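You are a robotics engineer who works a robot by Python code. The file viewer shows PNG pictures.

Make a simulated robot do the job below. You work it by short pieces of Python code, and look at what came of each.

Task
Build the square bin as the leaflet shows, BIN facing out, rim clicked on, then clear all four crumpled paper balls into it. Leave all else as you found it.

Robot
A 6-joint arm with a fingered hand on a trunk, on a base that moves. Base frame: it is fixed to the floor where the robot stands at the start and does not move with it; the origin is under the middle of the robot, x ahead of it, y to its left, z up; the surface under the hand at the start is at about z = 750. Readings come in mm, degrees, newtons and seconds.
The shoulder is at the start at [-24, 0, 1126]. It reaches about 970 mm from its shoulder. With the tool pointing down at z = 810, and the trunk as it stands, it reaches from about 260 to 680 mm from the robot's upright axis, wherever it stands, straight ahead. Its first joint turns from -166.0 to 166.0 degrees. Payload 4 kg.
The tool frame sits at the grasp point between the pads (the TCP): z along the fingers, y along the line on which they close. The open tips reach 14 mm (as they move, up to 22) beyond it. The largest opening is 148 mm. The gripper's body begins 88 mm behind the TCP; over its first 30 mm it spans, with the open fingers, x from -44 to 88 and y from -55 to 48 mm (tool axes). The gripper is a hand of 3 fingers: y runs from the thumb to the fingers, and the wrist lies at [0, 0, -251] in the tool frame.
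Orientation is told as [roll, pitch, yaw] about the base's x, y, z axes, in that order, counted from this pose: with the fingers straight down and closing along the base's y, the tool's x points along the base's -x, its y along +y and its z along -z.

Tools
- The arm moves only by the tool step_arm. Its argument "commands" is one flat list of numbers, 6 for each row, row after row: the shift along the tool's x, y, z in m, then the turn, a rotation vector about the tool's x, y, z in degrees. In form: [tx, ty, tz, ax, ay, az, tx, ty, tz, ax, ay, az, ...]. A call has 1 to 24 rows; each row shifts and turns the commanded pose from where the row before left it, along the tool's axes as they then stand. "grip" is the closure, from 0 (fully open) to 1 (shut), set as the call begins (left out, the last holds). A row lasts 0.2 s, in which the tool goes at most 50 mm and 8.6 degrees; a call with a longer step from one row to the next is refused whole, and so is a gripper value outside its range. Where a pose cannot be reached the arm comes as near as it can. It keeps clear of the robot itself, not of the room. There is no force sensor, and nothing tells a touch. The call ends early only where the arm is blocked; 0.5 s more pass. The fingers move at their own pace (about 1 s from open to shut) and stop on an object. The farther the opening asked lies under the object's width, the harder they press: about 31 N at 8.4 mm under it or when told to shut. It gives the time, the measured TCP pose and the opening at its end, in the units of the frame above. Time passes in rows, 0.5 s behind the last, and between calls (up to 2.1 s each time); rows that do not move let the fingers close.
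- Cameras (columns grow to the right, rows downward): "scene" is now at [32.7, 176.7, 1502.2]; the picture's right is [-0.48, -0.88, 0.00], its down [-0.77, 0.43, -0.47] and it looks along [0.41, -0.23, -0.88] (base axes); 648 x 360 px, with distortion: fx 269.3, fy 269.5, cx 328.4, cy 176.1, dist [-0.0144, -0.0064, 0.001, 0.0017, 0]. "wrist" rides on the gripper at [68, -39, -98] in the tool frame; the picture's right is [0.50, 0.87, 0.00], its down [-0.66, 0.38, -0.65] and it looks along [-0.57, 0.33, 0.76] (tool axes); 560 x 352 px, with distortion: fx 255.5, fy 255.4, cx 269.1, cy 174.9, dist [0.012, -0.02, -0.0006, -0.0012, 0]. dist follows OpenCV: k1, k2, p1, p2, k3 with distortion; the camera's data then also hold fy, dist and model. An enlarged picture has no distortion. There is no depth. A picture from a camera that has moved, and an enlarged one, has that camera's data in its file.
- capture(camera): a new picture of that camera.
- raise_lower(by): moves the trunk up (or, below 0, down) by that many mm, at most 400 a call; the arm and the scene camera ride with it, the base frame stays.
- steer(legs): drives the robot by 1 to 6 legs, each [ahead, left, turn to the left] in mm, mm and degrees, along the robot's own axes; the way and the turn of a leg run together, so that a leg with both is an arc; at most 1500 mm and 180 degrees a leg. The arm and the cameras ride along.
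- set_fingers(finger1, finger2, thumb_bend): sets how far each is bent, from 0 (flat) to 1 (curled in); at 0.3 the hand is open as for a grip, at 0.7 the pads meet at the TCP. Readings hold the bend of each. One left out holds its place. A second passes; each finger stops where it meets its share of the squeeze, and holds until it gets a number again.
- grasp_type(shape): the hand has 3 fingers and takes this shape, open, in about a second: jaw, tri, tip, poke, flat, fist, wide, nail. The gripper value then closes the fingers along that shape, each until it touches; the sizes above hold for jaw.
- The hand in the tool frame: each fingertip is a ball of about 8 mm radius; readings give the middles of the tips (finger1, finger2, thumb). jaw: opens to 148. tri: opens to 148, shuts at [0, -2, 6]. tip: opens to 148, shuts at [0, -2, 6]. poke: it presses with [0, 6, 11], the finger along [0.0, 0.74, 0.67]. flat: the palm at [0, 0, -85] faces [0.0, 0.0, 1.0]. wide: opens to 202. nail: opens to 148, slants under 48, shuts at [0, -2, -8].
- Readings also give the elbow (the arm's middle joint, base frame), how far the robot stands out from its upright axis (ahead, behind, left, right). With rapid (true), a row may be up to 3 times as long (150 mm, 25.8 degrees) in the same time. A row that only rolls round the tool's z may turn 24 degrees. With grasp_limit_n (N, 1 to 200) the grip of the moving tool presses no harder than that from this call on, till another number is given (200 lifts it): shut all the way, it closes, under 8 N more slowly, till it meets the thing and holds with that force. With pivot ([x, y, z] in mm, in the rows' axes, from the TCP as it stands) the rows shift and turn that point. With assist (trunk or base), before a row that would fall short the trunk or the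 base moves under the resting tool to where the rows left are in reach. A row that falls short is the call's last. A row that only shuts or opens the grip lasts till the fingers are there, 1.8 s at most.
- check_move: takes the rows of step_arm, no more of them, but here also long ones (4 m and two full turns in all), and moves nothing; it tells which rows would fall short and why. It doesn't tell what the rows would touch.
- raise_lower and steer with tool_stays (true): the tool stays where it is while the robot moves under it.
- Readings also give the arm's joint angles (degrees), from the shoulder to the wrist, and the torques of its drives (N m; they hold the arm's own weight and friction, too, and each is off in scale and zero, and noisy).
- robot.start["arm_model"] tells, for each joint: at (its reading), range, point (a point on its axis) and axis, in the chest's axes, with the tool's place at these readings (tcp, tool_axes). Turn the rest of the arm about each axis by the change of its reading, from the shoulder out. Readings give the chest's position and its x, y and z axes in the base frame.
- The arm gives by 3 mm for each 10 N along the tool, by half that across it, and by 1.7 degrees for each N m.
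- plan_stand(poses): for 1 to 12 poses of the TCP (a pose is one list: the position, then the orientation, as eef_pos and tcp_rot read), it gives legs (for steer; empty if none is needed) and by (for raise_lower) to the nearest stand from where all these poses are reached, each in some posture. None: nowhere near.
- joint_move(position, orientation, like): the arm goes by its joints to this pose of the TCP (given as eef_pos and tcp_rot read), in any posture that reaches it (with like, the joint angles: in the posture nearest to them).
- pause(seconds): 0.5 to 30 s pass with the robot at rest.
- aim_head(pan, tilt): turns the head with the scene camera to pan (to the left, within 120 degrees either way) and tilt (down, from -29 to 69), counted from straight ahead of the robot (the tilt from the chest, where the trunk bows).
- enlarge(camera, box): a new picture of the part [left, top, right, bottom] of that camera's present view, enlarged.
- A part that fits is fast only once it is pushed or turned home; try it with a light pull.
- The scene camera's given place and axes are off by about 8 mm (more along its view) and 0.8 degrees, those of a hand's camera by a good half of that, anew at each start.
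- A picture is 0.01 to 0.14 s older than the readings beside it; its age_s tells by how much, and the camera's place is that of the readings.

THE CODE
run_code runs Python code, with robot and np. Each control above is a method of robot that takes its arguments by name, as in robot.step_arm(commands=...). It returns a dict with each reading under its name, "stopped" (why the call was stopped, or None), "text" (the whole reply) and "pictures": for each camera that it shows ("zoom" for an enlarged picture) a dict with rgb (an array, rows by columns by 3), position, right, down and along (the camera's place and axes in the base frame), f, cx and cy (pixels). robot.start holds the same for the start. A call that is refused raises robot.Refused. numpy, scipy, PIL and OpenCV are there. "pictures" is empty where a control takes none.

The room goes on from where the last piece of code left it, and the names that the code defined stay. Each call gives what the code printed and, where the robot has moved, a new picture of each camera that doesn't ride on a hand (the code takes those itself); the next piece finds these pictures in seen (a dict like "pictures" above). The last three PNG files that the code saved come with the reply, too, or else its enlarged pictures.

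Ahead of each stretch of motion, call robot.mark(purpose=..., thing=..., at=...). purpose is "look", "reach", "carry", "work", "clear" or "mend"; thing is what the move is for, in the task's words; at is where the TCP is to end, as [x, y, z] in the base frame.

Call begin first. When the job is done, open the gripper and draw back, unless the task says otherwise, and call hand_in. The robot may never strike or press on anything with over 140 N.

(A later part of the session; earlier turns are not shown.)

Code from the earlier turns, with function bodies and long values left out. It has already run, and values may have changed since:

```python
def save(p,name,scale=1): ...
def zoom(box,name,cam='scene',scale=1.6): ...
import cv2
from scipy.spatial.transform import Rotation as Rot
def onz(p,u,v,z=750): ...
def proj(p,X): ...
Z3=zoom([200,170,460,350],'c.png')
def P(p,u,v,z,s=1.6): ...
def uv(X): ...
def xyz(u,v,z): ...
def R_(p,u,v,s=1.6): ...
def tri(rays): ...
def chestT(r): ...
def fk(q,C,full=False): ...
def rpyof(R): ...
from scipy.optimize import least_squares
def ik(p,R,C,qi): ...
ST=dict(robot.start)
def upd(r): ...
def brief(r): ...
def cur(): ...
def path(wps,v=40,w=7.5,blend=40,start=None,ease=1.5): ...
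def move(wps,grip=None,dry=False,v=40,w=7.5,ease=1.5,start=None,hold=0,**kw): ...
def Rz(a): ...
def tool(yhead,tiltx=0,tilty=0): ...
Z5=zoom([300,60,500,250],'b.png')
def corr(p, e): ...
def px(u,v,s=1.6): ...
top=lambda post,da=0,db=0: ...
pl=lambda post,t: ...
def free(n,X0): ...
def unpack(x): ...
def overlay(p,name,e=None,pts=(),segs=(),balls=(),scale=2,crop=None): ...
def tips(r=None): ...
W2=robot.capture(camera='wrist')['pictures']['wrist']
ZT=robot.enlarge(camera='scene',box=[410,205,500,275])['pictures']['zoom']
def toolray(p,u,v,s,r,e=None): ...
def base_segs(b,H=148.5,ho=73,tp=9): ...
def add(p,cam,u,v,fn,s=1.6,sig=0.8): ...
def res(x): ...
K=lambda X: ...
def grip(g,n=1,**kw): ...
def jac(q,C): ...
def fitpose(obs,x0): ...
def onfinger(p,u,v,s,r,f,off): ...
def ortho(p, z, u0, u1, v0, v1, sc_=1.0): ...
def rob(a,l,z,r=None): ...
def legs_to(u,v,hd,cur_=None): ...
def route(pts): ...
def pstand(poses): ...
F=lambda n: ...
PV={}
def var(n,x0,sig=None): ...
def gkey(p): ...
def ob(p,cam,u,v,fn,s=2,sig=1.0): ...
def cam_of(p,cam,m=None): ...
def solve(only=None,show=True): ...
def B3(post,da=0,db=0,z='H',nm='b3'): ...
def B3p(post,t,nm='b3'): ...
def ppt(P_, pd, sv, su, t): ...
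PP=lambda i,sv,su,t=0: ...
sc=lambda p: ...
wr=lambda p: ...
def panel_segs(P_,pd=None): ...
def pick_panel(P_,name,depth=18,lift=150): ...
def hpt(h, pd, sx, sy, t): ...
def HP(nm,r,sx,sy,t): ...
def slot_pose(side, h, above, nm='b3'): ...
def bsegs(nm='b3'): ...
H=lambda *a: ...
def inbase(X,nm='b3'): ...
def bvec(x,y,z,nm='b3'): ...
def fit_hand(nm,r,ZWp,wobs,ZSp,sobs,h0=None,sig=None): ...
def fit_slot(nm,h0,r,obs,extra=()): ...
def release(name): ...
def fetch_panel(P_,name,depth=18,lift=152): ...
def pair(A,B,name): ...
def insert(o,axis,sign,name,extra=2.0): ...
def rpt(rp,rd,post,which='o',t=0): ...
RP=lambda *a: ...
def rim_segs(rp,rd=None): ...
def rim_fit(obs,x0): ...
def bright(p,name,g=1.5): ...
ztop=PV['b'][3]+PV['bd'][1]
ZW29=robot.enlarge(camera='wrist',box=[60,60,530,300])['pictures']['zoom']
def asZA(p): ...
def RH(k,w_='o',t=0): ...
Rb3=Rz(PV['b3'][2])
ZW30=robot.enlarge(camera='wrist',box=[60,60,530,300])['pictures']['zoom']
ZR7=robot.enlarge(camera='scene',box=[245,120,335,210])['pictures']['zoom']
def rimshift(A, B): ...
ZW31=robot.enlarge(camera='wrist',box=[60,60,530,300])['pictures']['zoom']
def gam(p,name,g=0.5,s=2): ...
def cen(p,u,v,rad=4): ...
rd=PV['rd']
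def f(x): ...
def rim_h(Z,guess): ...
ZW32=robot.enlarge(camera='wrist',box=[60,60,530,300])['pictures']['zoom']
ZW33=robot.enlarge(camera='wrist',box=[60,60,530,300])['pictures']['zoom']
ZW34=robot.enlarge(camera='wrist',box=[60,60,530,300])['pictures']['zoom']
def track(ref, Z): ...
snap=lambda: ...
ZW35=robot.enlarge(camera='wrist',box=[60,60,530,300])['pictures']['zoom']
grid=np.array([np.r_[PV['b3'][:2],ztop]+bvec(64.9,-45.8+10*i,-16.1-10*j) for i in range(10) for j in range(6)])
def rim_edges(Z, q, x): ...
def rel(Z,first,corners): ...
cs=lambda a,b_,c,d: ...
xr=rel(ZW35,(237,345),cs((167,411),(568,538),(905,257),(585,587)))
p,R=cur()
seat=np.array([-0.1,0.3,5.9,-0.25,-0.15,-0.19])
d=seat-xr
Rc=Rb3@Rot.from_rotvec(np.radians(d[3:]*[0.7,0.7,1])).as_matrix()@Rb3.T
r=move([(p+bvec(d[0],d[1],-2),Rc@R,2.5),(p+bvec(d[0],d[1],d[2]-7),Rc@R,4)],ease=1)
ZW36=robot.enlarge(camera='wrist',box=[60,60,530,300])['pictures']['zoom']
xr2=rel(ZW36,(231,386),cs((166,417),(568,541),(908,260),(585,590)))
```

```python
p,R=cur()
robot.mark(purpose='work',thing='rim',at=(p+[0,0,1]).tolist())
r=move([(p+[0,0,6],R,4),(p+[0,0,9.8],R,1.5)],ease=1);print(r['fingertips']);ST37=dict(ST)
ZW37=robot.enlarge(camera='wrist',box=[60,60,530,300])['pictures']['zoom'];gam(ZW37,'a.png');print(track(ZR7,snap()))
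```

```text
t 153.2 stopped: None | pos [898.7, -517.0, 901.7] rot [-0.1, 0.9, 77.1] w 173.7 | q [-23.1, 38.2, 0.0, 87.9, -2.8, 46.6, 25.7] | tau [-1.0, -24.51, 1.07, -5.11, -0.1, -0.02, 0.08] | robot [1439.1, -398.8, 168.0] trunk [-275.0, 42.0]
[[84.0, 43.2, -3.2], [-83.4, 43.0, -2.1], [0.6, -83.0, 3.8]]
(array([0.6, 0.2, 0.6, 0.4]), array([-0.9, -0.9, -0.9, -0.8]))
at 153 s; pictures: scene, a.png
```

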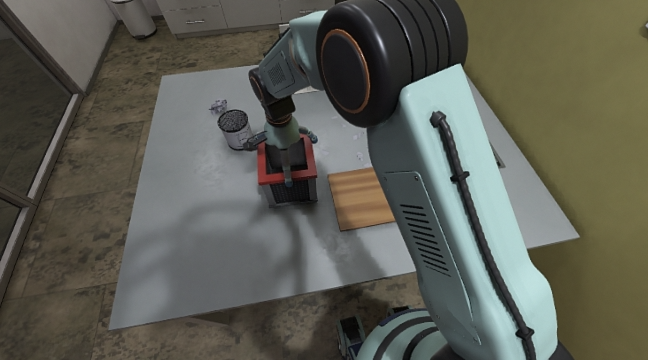

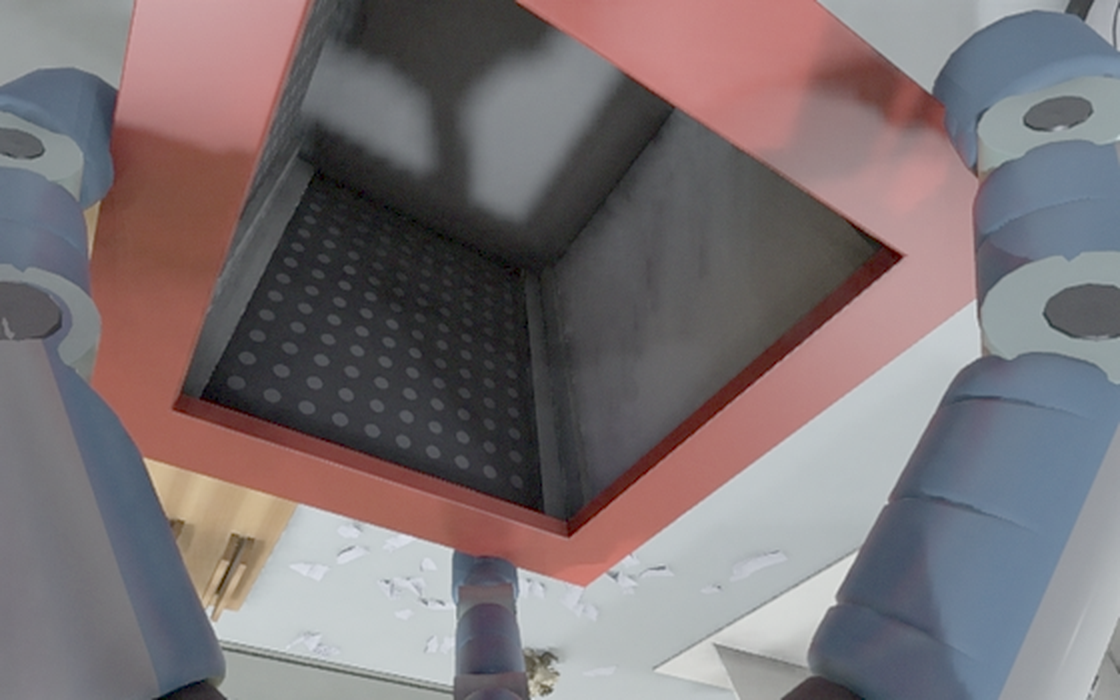

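```python
print(rel(ZW37,(237,382),cs((172,409),(569,537),(906,256),(587,587))))
p,R=cur()
robot.mark(purpose='clear',thing='rim',at=(p+[0,0,60]).tolist())
r=grip(0.0)
trav=rob(300,-290,1000);Rtr=tool(168-45)
wp=[(p+[0,0,55],R,25),(p+(trav-p)*0.12+[0,0,75],R,40),(trav,Rtr,45)]
move(wp,dry=True)
robot.mark(purpose='clear',thing='rim',at=trav.tolist())
r=move(wp,ease=1.8)
r=upd(robot.grasp_type(shape='jaw'));brief(r)
ZG=zoom([245,120,335,215],'a.png',scale=2)
ZB4=zoom([195,85,265,135],'b.png',scale=2)
ZB123=zoom([355,40,445,115],'c.png',scale=2)
```

```text
[-0.22 -0.07  6.11 -0.18 -0.1   0.1 ]
t 154.3 stopped: None | pos [899.2, -518.2, 905.0] rot [0.1, 0.9, 77.2] w 200.1 | q [-23.1, 38.1, 0.0, 87.9, -2.8, 46.7, 25.6] | tau [-2.07, -21.22, 0.97, -3.94, -0.15, 0.02, 0.2] | robot [1439.1, -398.8, 168.0] trunk [-275.0, 42.0]
[[94.3, 54.2, -9.7], [-96.2, 54.6, -12.0], [0.6, -108.3, -12.7]] [0.07, 0.04, 0.0]
rows 17 ik err 0.0 qmin [-23.2    9.87   0.    87.1   -2.96  43.37  -3.78] qmax [ 43.87  37.61   0.   119.74   7.28  52.11  25.69] qend [ 43.87  14.43   0.   114.22   7.28  46.09  -3.78]
every row is in reach
fingertips at the last pose, as now bent (base frame): [[1099.0, -58.0, 1011.0], [1258.0, 46.0, 1014.0], [1265.0, -143.0, 1015.0]]
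t 158.2 stopped: None | pos [1207.2, -52.2, 1001.5] rot [-0.1, -0.2, 32.9] w 200.2 | q [44.0, 14.2, 0.0, 114.4, 7.0, 46.2, -3.6] | tau [0.39, -14.66, 0.6, -4.04, -0.18, -0.05, 0.08] | robot [1439.1, -398.8, 168.0] trunk [-275.0, 42.0]
t 159.1 stopped: None | pos [1207.2, -52.1, 1001.2] rot [0.0, -0.3, 32.9] w 148.1 | q [43.9, 14.2, 0.0, 114.4, 6.9, 46.1, -3.5] | tau [-0.18, -13.89, 0.72, -3.78, -0.01, 0.05, 0.22] | robot [1439.1, -398.8, 168.0] trunk [-275.0, 42.0]
at 159 s; pictures: scene, a.png, b.png, c.png
```

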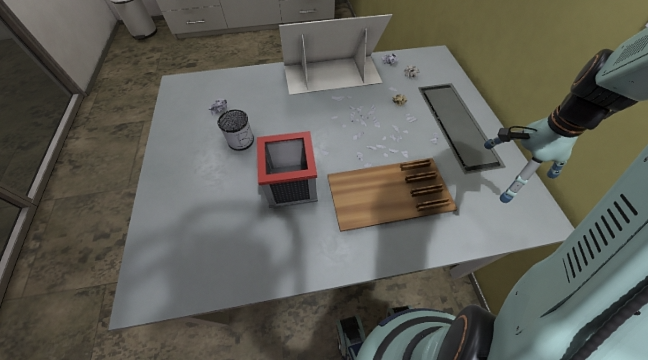

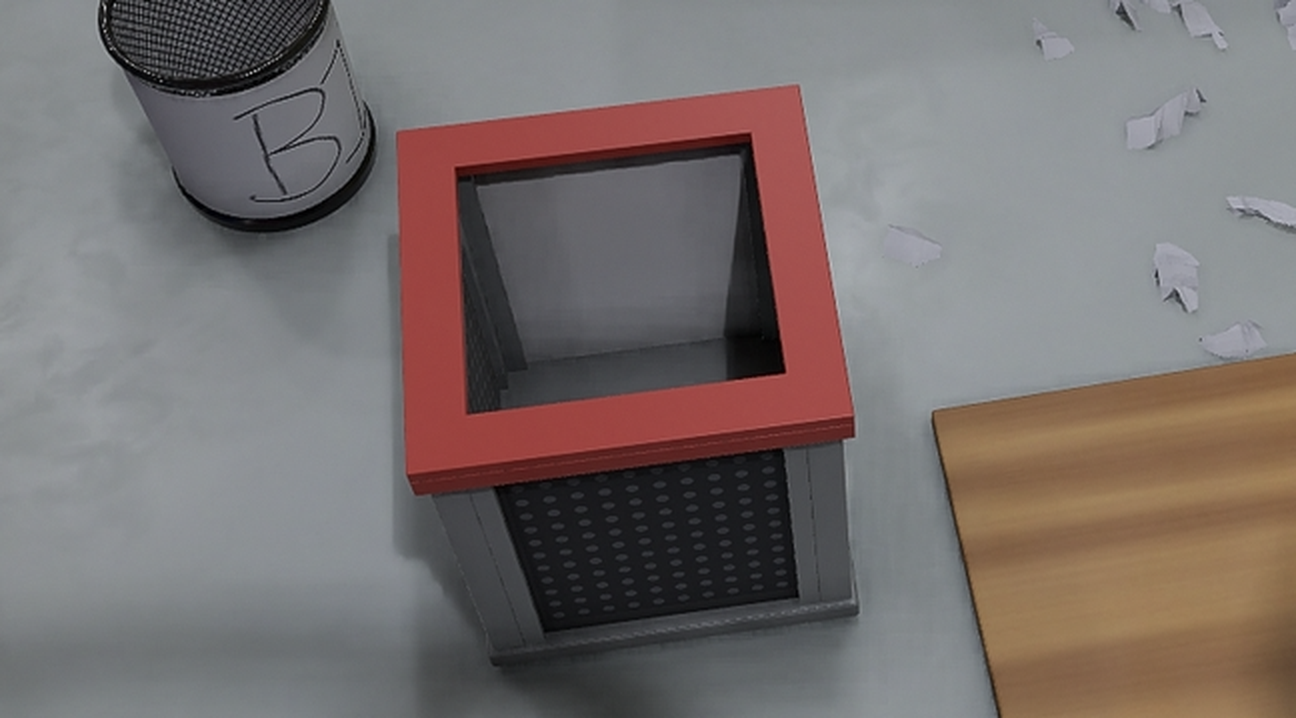

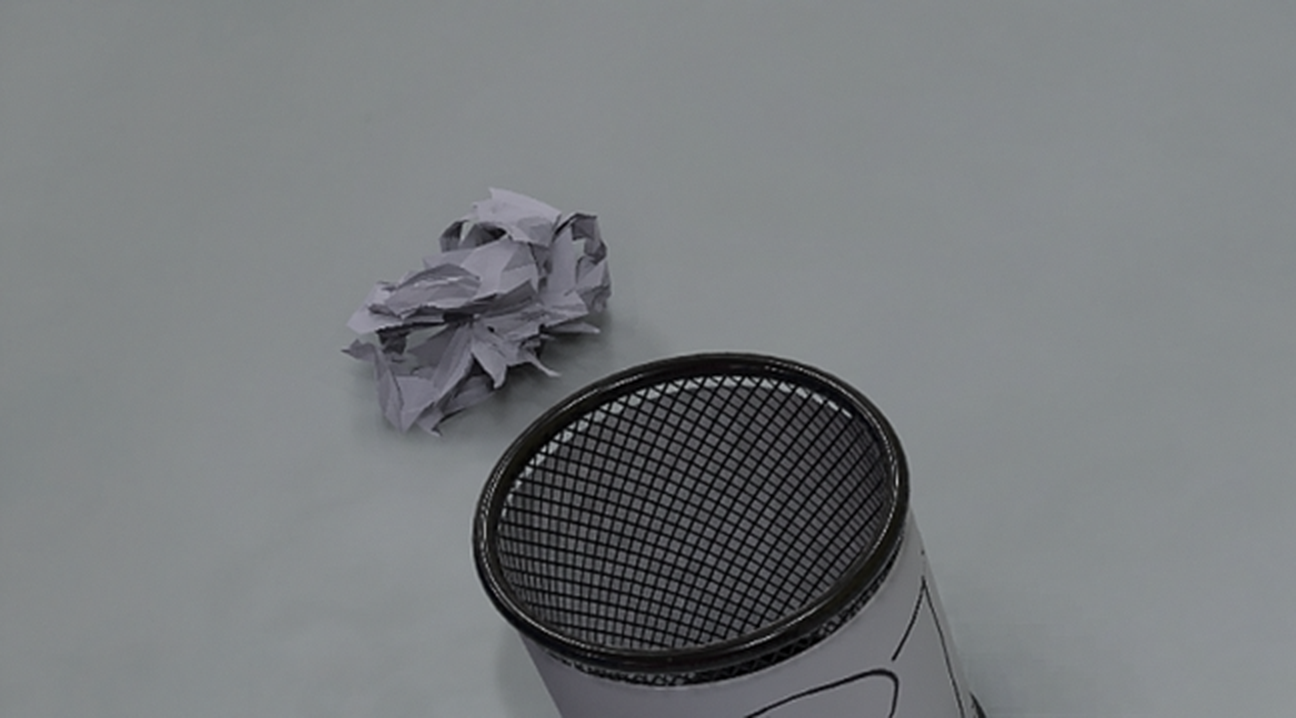

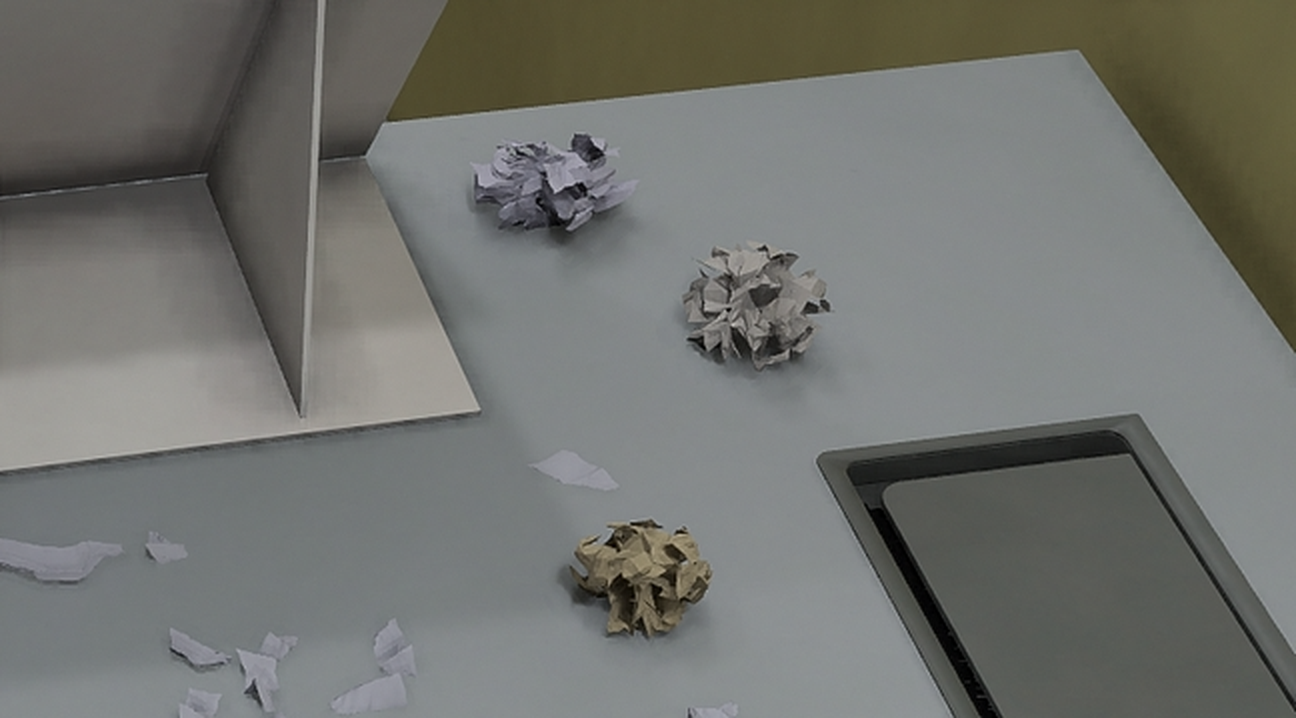

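```python
BL_={}
BL_['purple'],e=tri([R_(sc(ZB123),553,184,2),R_(sc(Z3),391,482)]);print(uv(BL_['purple']),e)
BL_['grey'],e=tri([R_(sc(ZB123),757,305,2),R_(sc(Z3),314,392)]);print(uv(BL_['grey']),e)
BL_['brown'],e=tri([R_(sc(ZB123),642,578,2),R_(sc(Z3),404,250)]);print(uv(BL_['brown']),e)
BL_['long'],e=tri([R_(sc(ZB4),480,308,2),R_(sc(Z5),539,498),R_(sc(ZT),128,163),R_(wr(W2),266,212,2)]);print(uv(BL_['long']),e)
print('long ends',uv(P(sc(ZB4),365,365,772,2)),uv(P(sc(ZB4),600,245,772,2)),uv(P(sc(ZT),80,105,772)),uv(P(sc(ZT),190,230,772)))
print('leaflet foot',uv(P(sc(ZB123),481,411,756,2)),uv(P(sc(ZB123),366,156,756,2)),'table FL',uv(P(sc(ZB123),1078,50,755,2)))
Sx=sc(seen['scene']) if False else None
S6=robot.capture(camera='scene')['pictures']['scene']
for u,v in ((340,320),(358,317),(398,307),(415,308),(450,278),(230,322)):
    X=onz(sc(S6),u,v,30);x_,y_,h_=ST['robot x, y, heading'];print(Rz(-h_)@(X-[x_,y_,0]),uv(X))
for nm,(u,v) in dict(BR=(108,329),BL=(579,238),FR=(161,76)).items(): print(nm,uv(onz(sc(S6),u,v,755)))
print(np.array(route([(1640,-400,180),(1665,-760,180),(1310,-1115,90),(340,-1115,90),(-10,-765,0),(40,-380,0)])))
```

```text
[422.84 189.79 770.08] [0.39, 0.39]
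[526.03 253.33 771.03] [0.27, 0.27]
[683.88 146.02 766.72] [0.91, 0.91]
[ 596.41 -561.24  767.3 ] [0.67, 1.61, 0.71, 2.66]
long ends [ 617.58 -589.25  772.  ] [ 581.39 -528.24  772.  ] [ 585.5  -531.81  772.  ] [ 606.07 -598.61  772.  ]
leaflet foot [557.56 116.35 756.  ] [366.82 114.96 756.  ] table FL [339.62 497.53 755.  ]
[135.61 109.25  30.  ] [1354.96 -200.13   30.  ]
[132.48  19.76  30.  ] [1358.08 -110.64   30.  ]
[ 139.52 -187.63   30.  ] [1351.05   96.75   30.  ]
[ 119.54 -269.91   30.  ] [1371.03  179.03   30.  ]
[ 222.27 -502.53   30.  ] [1268.3   411.65   30.  ]
[221.62 636.83  30.  ] [1268.95 -727.71   30.  ]
BR [1319.29 -812.05  755.  ]
BL [1320.11  495.71  755.  ]
FR [ 345.55 -818.87  755.  ]
[[-149.43  309.12    0.  ]
 [ -25.    360.      0.  ]
 [  -0.    557.63  -90.  ]
 [  -0.    970.      0.  ]
 [  -0.    549.78  -90.  ]
 [  50.    385.      0.  ]]
at 159 s; pictures: none, as the robot has not moved
```

```python
robot.mark(purpose='reach',thing='paper ball',at=BL_['long'].tolist())
L=route([(1630,-810,180),(1320,-1120,90),(340,-1120,90),(30,-810,0)]);print(np.array(L))
r=upd(robot.steer(legs=L));brief(r)
x,y,h=r['robot x, y, heading'];print(uv(np.array([x,y,0])),h+12)
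if not r['stopped']:
    r=upd(robot.steer(legs=route([(205,-190,0)])));brief(r)
    x,y,h=r['robot x, y, heading'];print(uv(np.array([x,y,0])),h+12,uv(np.array(r['eef_pos'])))
```

```text
[[-139.43  719.12    0.  ]
 [   0.    486.95  -90.  ]
 [   0.    980.      0.  ]
 [  -0.    486.95  -90.  ]]
t 183.2 stopped: None | pos [89.8, -1148.0, 1000.9] rot [0.1, -0.2, -148.3] w 148.1 | q [43.9, 14.2, 0.0, 114.4, 6.9, 46.1, -3.5] | tau [-0.13, -13.98, 0.65, -3.85, -0.13, 0.07, 0.13] | robot [-128.7, -793.4, -13.0] trunk [-275.0, 42.0]
[  39.07 -802.82    0.  ] -1.0
t 189.2 stopped: None | pos [387.8, -575.5, 1001.6] rot [0.0, -0.2, -147.0] w 148.1 | q [43.9, 14.2, 0.0, 114.4, 6.9, 46.1, -3.5] | tau [0.06, -14.1, 0.36, -3.44, -0.1, -0.02, 0.1] | robot [158.0, -229.1, -12.0] trunk [-275.0, 42.0]
[ 202.18 -191.24    0.  ] 0.0 [ 498.98 -482.3  1001.6 ]
at 189 s; pictures: scene
```

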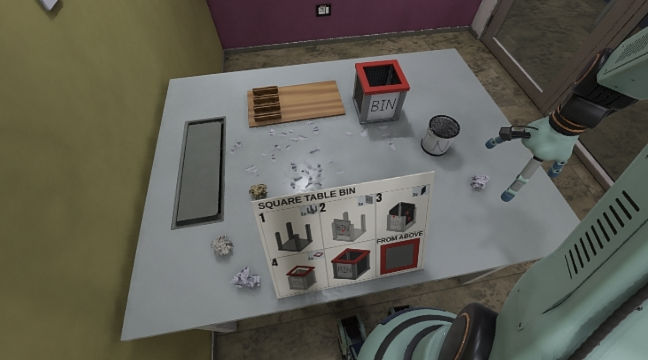

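```python
ZH=zoom([335,50,435,135],'a.png',scale=2)
ZI=zoom([200,170,300,300],'b.png',scale=2)
ZJ=zoom([445,160,515,205],'c.png',scale=2)
```

```text
at 189 s; pictures: a.png, b.png, c.png
```

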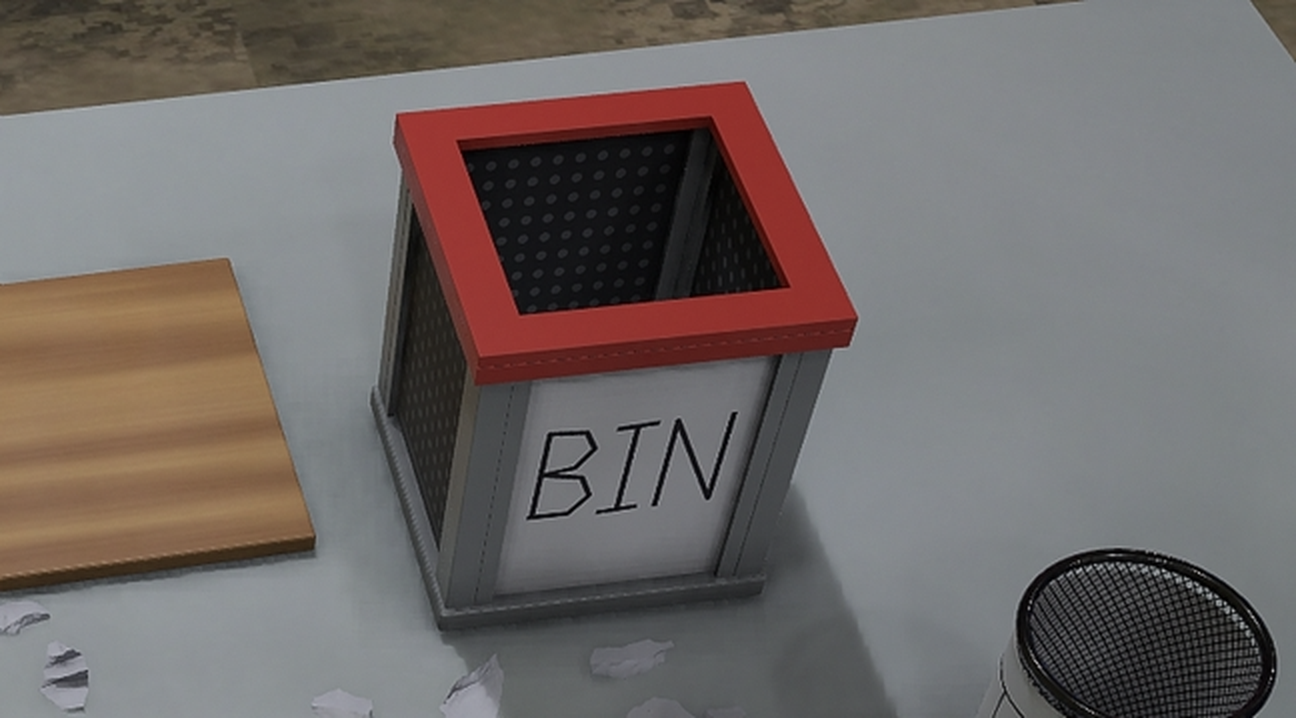

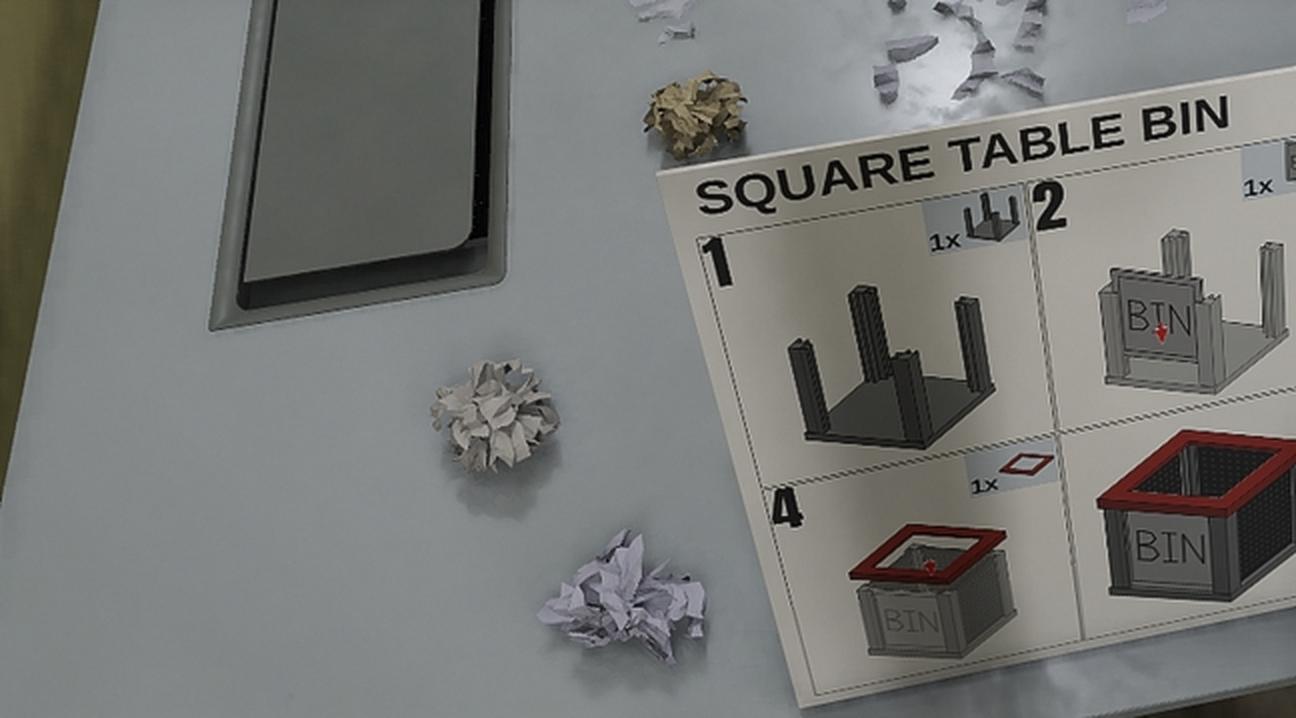

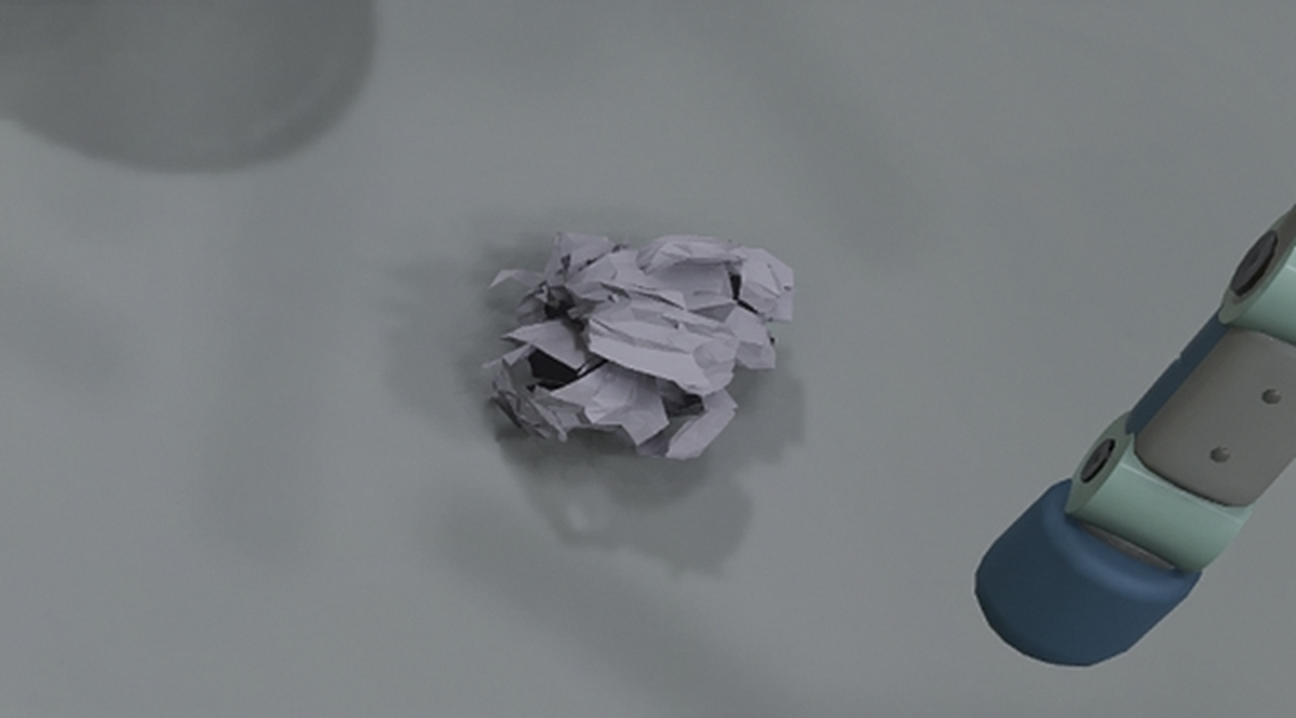

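```python
cs_=[P(sc(ZH),u,v,ztop+6,2) for u,v in ((396,115),(745,82),(858,318),(479,358))];print([uv(c) for c in cs_],uv(np.mean(cs_,0)),uv(np.r_[PV['b3'][:2],0]))
print('leaflet TL',tri([R_(sc(ZI),657,172,2),R_(sc(Z5),345,37)]),uv(tri([R_(sc(ZI),657,172,2),R_(sc(Z5),345,37)])[0]),'BL',uv(P(sc(ZI),801,708,755,2)))
for nm,a,b_ in (('purple',(ZI,625,602),(ZB123,553,184)),('grey',(ZI,495,416),(ZB123,757,305)),('brown',(ZI,696,115),(ZB123,642,578)),('long',(ZJ,638,345),(ZB4,480,308))):
    X,e=tri([R_(sc(a[0]),a[1],a[2],2),R_(sc(b_[0]),b_[1],b_[2],2)]);print(nm,uv(X),e,uv(BL_[nm]));BL_[nm]=X
def outline(p,pts,z): return np.array([uv(P(sc(p),u,v,z,2))[:2] for u,v in pts]).round(0).tolist()
print('long',outline(ZJ,[(490,285),(560,233),(690,236),(793,268),(775,368),(690,458),(545,438),(486,366)],768))
print('purple',outline(ZI,[(538,613),(628,530),(705,582),(703,636),(672,664),(580,643)],770))
print('grey',outline(ZI,[(431,412),(495,360),(559,425),(490,473)],771))
print('brown',outline(ZI,[(644,120),(705,70),(747,105),(690,160)],768))
```

```text
[array([1067.95, -246.4 ,  910.24]), array([1065.16, -400.95,  910.24]), array([ 911.35, -397.68,  910.24]), array([ 914.1 , -243.13,  910.24])] [ 989.64 -322.04  910.24] [ 986.94 -319.05    0.  ]
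leaflet TL (array([ 526.24,    2.33, 1018.07]), [2.25, 2.25]) [ 514.26  111.69 1018.07] BL [367.59 110.56 755.  ]
purple [425.98 187.04 772.28] [0.81, 0.81] [422.84 189.79 770.08]
grey [528.3  250.56 772.54] [1.67, 1.67] [526.03 253.33 771.03]
brown [687.02 143.72 769.61] [1.41, 1.41] [683.88 146.02 766.72]
long [ 596.99 -561.17  768.9 ] [0.29, 0.29] [ 596.41 -561.24  767.3 ]
long [[616.0, -539.0], [625.0, -559.0], [620.0, -585.0], [609.0, -603.0], [588.0, -587.0], [571.0, -560.0], [580.0, -533.0], [598.0, -529.0]]
purple [[429.0, 227.0], [460.0, 185.0], [429.0, 149.0], [404.0, 151.0], [395.0, 166.0], [412.0, 208.0]]
grey [[536.0, 281.0], [558.0, 250.0], [518.0, 218.0], [499.0, 251.0]]
brown [[689.0, 172.0], [717.0, 136.0], [689.0, 114.0], [659.0, 147.0]]
at 189 s; pictures: none, as the robot has not moved
```

```python
LEAF=np.array([xyz(367+(517-367)*t,v,755+(1019-755)*t) for t in np.linspace(0,1,16) for v in np.linspace(-287,117,21)])
def segd(A,B,Pts):
    d=B-A;t=np.clip(((Pts-A)@d)/(d@d),0,1);return np.linalg.norm(Pts-A-t[:,None]*d,axis=1).min()
def clearance(wps,start=None,q=None,rt=58,**kw):
    st,poses=path(wps,start=start,**kw);q=np.array(ST['joint angles']) if q is None else q;C=chestT(ST);best={};emax=0;Q=[]
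    for p_,R_m in poses:
        q,e=ik(p_,R_m,C,q);emax=max(emax,e);Q.append(q);T,pts=fk(q,C,True);W=lambda *a:p_+R_m@np.array(a,float)
        parts=dict(upper=(pts[1],pts[3],75),fore=(pts[3],pts[5],60),wrist=(pts[5],W(0,0,-150),62),palm=(W(0,0,-150),W(0,0,-95),55),cam=(W(30,-17,-120),W(72,-41,-100),22))
        for i,a in enumerate((30,150,270)):
            c,s_=np.cos(np.radians(a)),np.sin(np.radians(a));parts['f%d'%i]=(W(rt*c,rt*s_,5),W(65*c,65*s_,-45),11);parts['g%d'%i]=(W(35*c,35*s_,-95),W(65*c,65*s_,-45),11)
        for k,(A,B,rad) in parts.items(): best[k]=min(best.get(k,1e9),segd(A,B,LEAF)-rad)
    k=min(best,key=best.get);Q=np.array(Q)
    print('rows',len(poses),'ikerr',round(emax,1),'min',k,round(best[k]),{k:round(best[k]) for k in('upper','fore','wrist','palm','cam')},'qmin',Q.min(0).round(),'qmax',Q.max(0).round());return poses[-1],q
def tt(yh): return tool(yh-12)     # heading in the table frame
BIN=xyz(989,-321,949);x_,y_,h_=ST['robot x, y, heading'];fw=np.r_[(BIN-[x_,y_,0])[:2],0];fw/=np.linalg.norm(fw)
def over_bin(yh,tilt=30): return Rot.from_rotvec(np.cross([0,0,-1],fw)*np.radians(tilt)).as_matrix()@tt(yh)
ZG_=770.5
PL={}
PL['long']=dict(go=[(xyz(590,-556,870),tt(19)),(xyz(597,-562,820),tt(19),30),(xyz(597,-562,ZG_),tt(19),18)],
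  back=[(xyz(600,-560,850),tt(19),30),(xyz(660,-520,935),tt(19)),(xyz(880,-385,985),over_bin(19)),(BIN+[0,0,28],over_bin(19)),(BIN,over_bin(19),18)])
PL['brown']=dict(go=[(BIN+[0,0,35]-15*fw,None,25),(xyz(860,-170,975),over_bin(19,15)),(xyz(700,125,880),tt(19)),(xyz(687,144,825),tt(19),30),(xyz(687,144,ZG_),tt(19),18)],
  back=[(xyz(690,142,840),tt(19),30),(xyz(760,20,930),tt(19)),(xyz(915,-215,985),over_bin(19)),(BIN+[0,0,28],over_bin(19)),(BIN,over_bin(19),18)])
PL['grey']=dict(go=[(BIN+[0,0,35]-15*fw,None,25),(xyz(860,-150,975),over_bin(19,15)),(xyz(670,225,930),tt(30)),(xyz(540,255,880),tt(30)),(xyz(528,251,825),tt(30),30),(xyz(528,251,ZG_+1),tt(30),18)],
  back=[(xyz(532,254,840),tt(30),30),(xyz(670,225,920),tt(30)),(xyz(915,-205,985),over_bin(19)),(BIN+[0,0,28],over_bin(19)),(BIN,over_bin(19),18)])
PL['purple']=dict(go=[(BIN+[0,0,35]-15*fw,None,25),(xyz(860,-150,975),over_bin(19,15)),(xyz(660,235,935),tt(30)),(xyz(510,265,890),tt(30)),(xyz(430,215,850),tt(30),35),(xyz(426,188,812),tt(30),22),(xyz(426,188,ZG_+1),tt(30),15)],
  back=[(xyz(427,200,815),tt(30),22),(xyz(500,265,880),tt(30),35),(xyz(660,235,925),tt(30)),(xyz(915,-205,985),over_bin(19)),(BIN+[0,0,28],over_bin(19)),(BIN,over_bin(19),18)])
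st=None;q=None
for k,v in PL.items():
    print(k);st,q=clearance(v['go'],st,q,v=45,ease=2);st,q=clearance(v['back'],st,q,rt=40,v=45,ease=2)
```

```text
long
rows 15 ikerr 0.0 min cam 117 {'upper': 198, 'fore': 176, 'wrist': 173, 'palm': 156, 'cam': 117} qmin [ 41.  15.   0.  88.   7.  34. -67.] qmax [ 44.  53.   0. 114.   9.  46.  -5.]
rows 18 ikerr 0.0 min upper 131 {'upper': 131, 'fore': 158, 'wrist': 214, 'palm': 216, 'cam': 168} qmin [  9.  37.   0.  42.   2.  31. -67.] qmax [ 41.  59.   0.  89.  13.  49. -29.]
brown
rows 21 ikerr 0.0 min fore 69 {'upper': 135, 'fore': 69, 'wrist': 110, 'palm': 123, 'cam': 120} qmin [-33.  39.   0.  43.  -8.  41. -29.] qmax [ 9. 58.  0. 81.  2. 49. 18.]
rows 19 ikerr 0.0 min fore 73 {'upper': 131, 'fore': 73, 'wrist': 110, 'palm': 126, 'cam': 127} qmin [-33.  39.   0.  41. -10.  31. -29.] qmax [ 9. 59.  0. 77.  2. 55. 18.]
grey
rows 26 ikerr 0.0 min fore 52 {'upper': 135, 'fore': 52, 'wrist': 72, 'palm': 83, 'cam': 119} qmin [-51.  38.   0.  43. -10.  34. -29.] qmax [ 9. 58.  0. 89.  2. 58. 29.]
rows 24 ikerr 0.0 min fore 55 {'upper': 131, 'fore': 55, 'wrist': 73, 'palm': 84, 'cam': 119} qmin [-51.  36.   0.  41. -15.  30. -29.] qmax [ 9. 59.  0. 88.  2. 56. 29.]
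purple
rows 30 ikerr 0.0 min wrist 16 {'upper': 135, 'fore': 47, 'wrist': 16, 'palm': 16, 'cam': 76} qmin [-57.  37.   0.  43. -20.  19. -29.] qmax [  9.  58.   0. 113.   2.  58.  44.]
rows 28 ikerr 0.0 min wrist 17 {'upper': 131, 'fore': 50, 'wrist': 17, 'palm': 18, 'cam': 78} qmin [-56.  36.   0.  42. -19.  19. -29.] qmax [  9.  59.   0. 112.   2.  57.  43.]
at 189 s; pictures: none, as the robot has not moved
```

```python
r=upd(robot.grasp_type(shape='tri'))
def get_ball(k,name):
    robot.mark(purpose='reach',thing=name,at=PL[k]['go'][-1][0].tolist())
    r=move(PL[k]['go'],grip=0.3,v=45,ease=2);print(uv(np.array(r['eef_pos'])))
    save(robot.capture(camera='wrist')['pictures']['wrist'],'a.png',1.5)
    if r['stopped']: return
    r=grip(1.0,grasp_limit_n=10)
    save(robot.capture(camera='wrist')['pictures']['wrist'],'b.png',1.5)
get_ball('long','oblong paper ball')
```

```text
t 193.6 stopped: None | pos [465.6, -673.2, 770.3] rot [0.1, 0.0, -83.3] w 100.5 | q [40.9, 52.9, 0.0, 87.9, 9.1, 33.7, -67.1] | tau [-0.09, -23.42, 0.66, -2.58, -0.06, 0.02, 0.1] | robot [158.1, -229.0, -12.0] trunk [-275.0, 42.0]
[ 595.39 -561.69  770.3 ]
t 196.5 stopped: None | pos [466.9, -672.4, 772.1] rot [0.2, -0.1, -83.1] w 48.3 | q [40.9, 52.8, 0.0, 88.0, 9.1, 33.6, -67.1] | tau [0.59, -21.68, 1.23, -2.07, -0.19, 0.07, 0.1] | robot [158.1, -229.0, -12.0] trunk [-275.0, 42.0]
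[[25.2, 16.7, 5.4], [-26.1, 16.4, 4.8], [0.8, -31.2, 5.1]] [0.59, 0.58, 0.57]
at 196 s; pictures: scene, a.png, b.png
```

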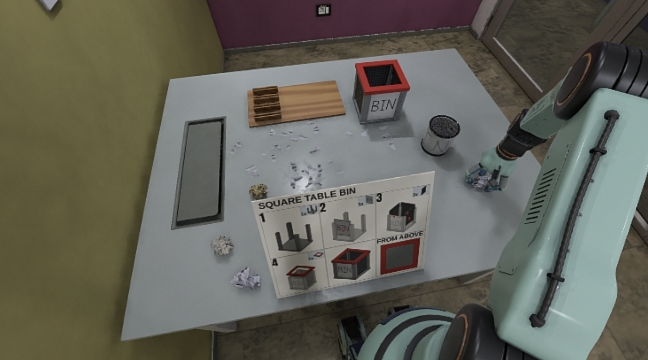

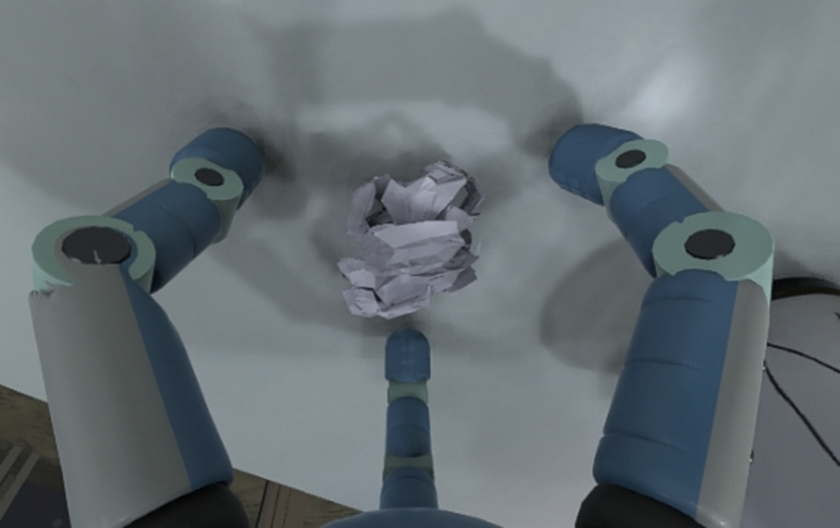

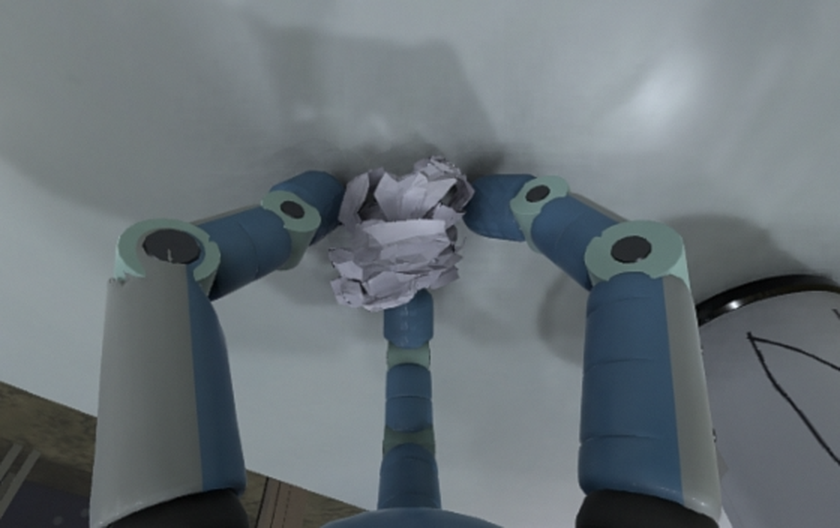

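```python
def carry_ball(k,name):
    robot.mark(purpose='carry',thing=name,at=BIN.tolist())
    r=move(PL[k]['back'],v=45,ease=2);print(uv(np.array(r['eef_pos'])),r['fingertips'])
    Wp=robot.capture(camera='wrist')['pictures']['wrist'];p,R=cur()
    overlay(wr(Wp),'a.png',segs=rim_segs(np.r_[BIN[:2],ztop+6,PV['b3'][2]])+[(p,p-[0,0,39])])
    zoom([330,20,450,135],'b.png')
carry_ball('long','oblong paper ball')
```

```text
t 200.6 stopped: None | pos [900.6, -520.5, 944.6] rot [26.7, -13.9, -86.1] w 45.1 | q [9.4, 59.8, 0.0, 41.0, 1.4, 41.8, -29.0] | tau [0.21, -27.37, 1.24, -5.02, -0.06, -0.44, 0.1] | robot [158.1, -229.0, -12.0] trunk [-275.0, 42.0]
[ 989.14 -321.88  944.6 ] [[22.9, 12.4, 4.8], [-22.7, 10.1, 4.3], [-0.3, -29.1, 4.3]]
at 201 s; pictures: scene, a.png, b.png
```

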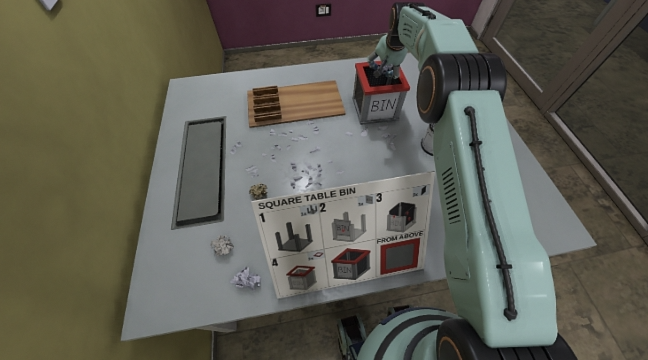

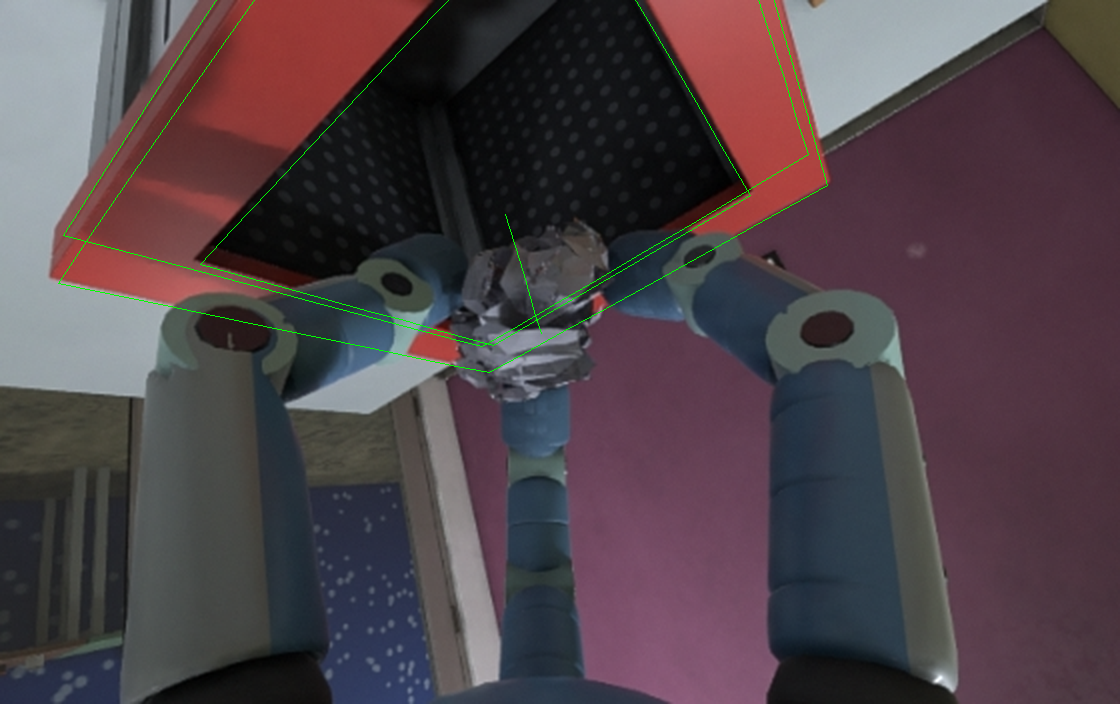

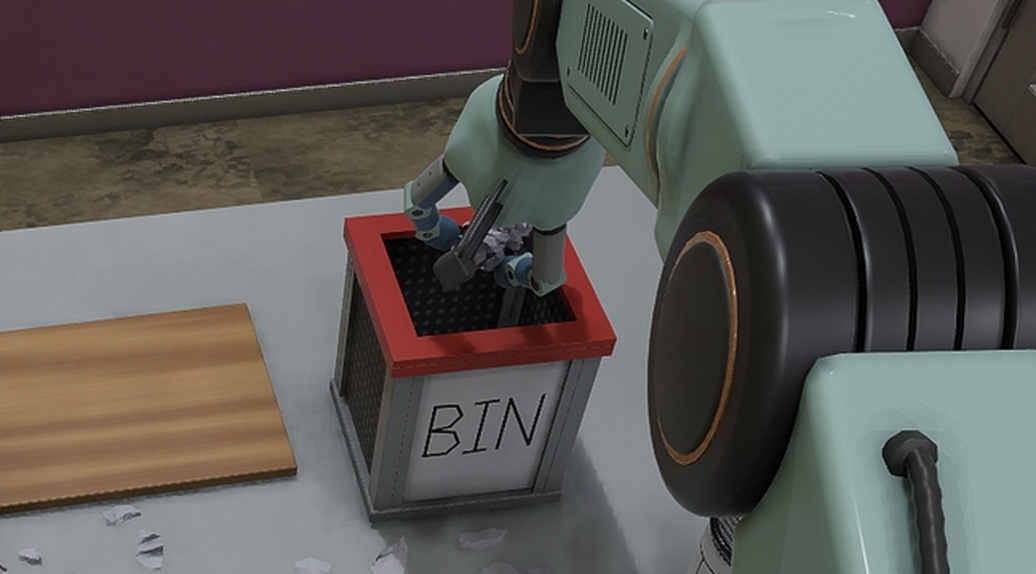

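```python
def drop(name):
    robot.mark(purpose='clear',thing=name,at=(BIN+[0,0,35]).tolist())
    r=grip(0.46)
    Z=robot.enlarge(camera='wrist',box=[90,0,410,200])['pictures']['zoom'];gam(Z,'c.png',0.6,2)
drop('oblong paper ball')
get_ball('brown','brown paper ball')
```

```text
t 201.9 stopped: None | pos [900.6, -520.4, 944.5] rot [26.9, -13.9, -86.1] w 78.9 | q [9.4, 59.8, 0.0, 41.1, 1.4, 41.7, -29.0] | tau [-0.67, -26.95, 0.76, -5.36, -0.09, -0.42, 0.1] | robot [158.1, -229.0, -12.0] trunk [-275.0, 42.0]
[[40.5, 23.8, 6.3], [-41.0, 24.1, 6.0], [0.2, -47.5, 5.9]] [0.49, 0.49, 0.49]
t 206.4 stopped: None | pos [701.5, 0.4, 774.0] rot [-0.3, 0.3, -83.0] w 100.9 | q [-32.6, 57.4, 0.0, 74.6, -5.6, 41.9, 17.5] | tau [-1.75, -24.65, 0.66, -3.39, -0.03, -0.05, 0.13] | robot [158.1, -229.0, -12.0] trunk [-275.0, 42.0]
[686.09 146.24 774.  ]
t 209.1 stopped: None | pos [701.6, 0.5, 773.9] rot [-0.2, 0.3, -83.0] w 44.8 | q [-32.6, 57.4, 0.0, 74.6, -5.6, 41.8, 17.5] | tau [-1.97, -23.58, 0.8, -4.02, -0.18, -0.02, 0.19] | robot [158.1, -229.0, -12.0] trunk [-275.0, 42.0]
[[26.5, 15.4, 4.5], [-24.8, 13.8, 5.8], [0.1, -30.5, 6.7]] [0.58, 0.59, 0.58]
at 209 s; pictures: scene, c.png, a.png, b.png
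```

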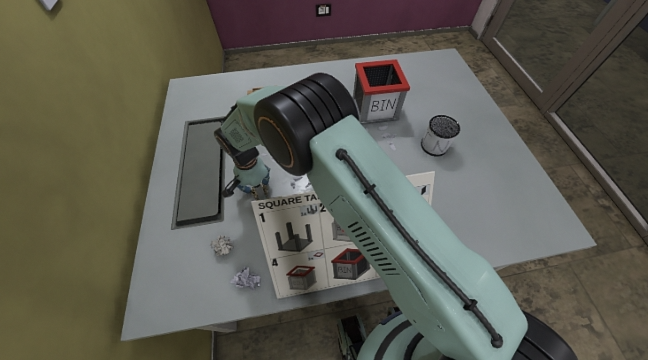

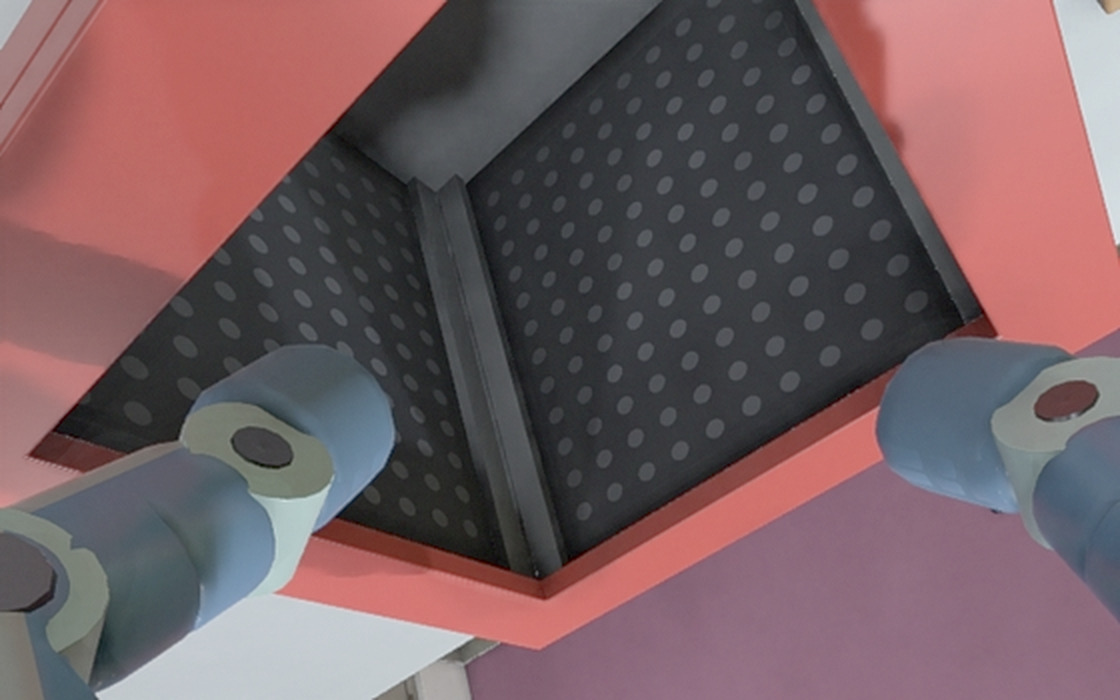

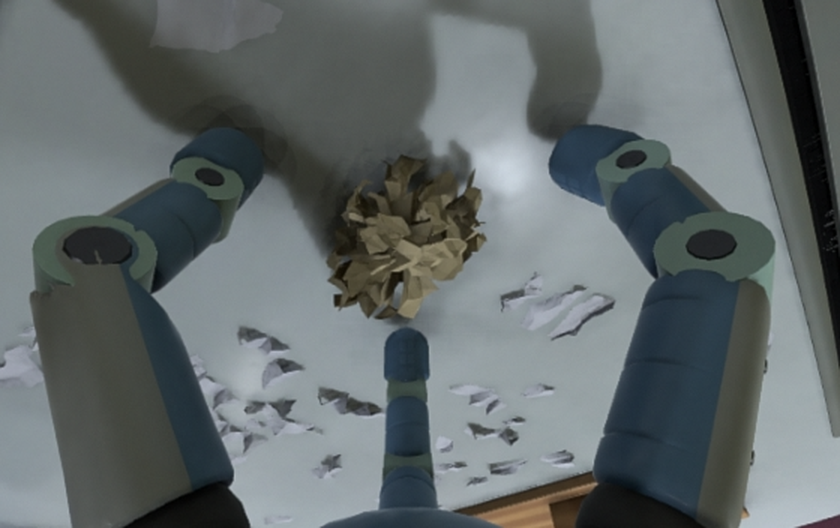

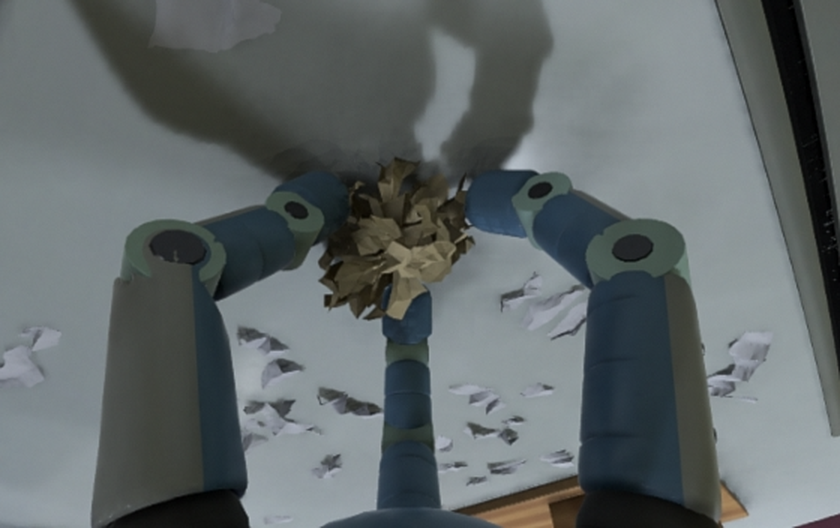

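```python
carry_ball('brown','brown paper ball')
```

```text
t 213.4 stopped: None | pos [899.1, -521.3, 949.2] rot [27.0, -13.6, -86.6] w 37.8 | q [9.5, 59.2, 0.0, 41.6, 1.6, 41.8, -28.6] | tau [-0.52, -25.58, 1.02, -5.54, 0.0, -0.43, 0.12] | robot [158.1, -229.0, -12.0] trunk [-275.0, 42.0]
[ 987.84 -322.97  949.2 ] [[18.6, 10.4, 4.4], [-22.4, 9.4, 5.1], [0.2, -23.9, 5.4]]
at 213 s; pictures: scene, a.png, b.png
```

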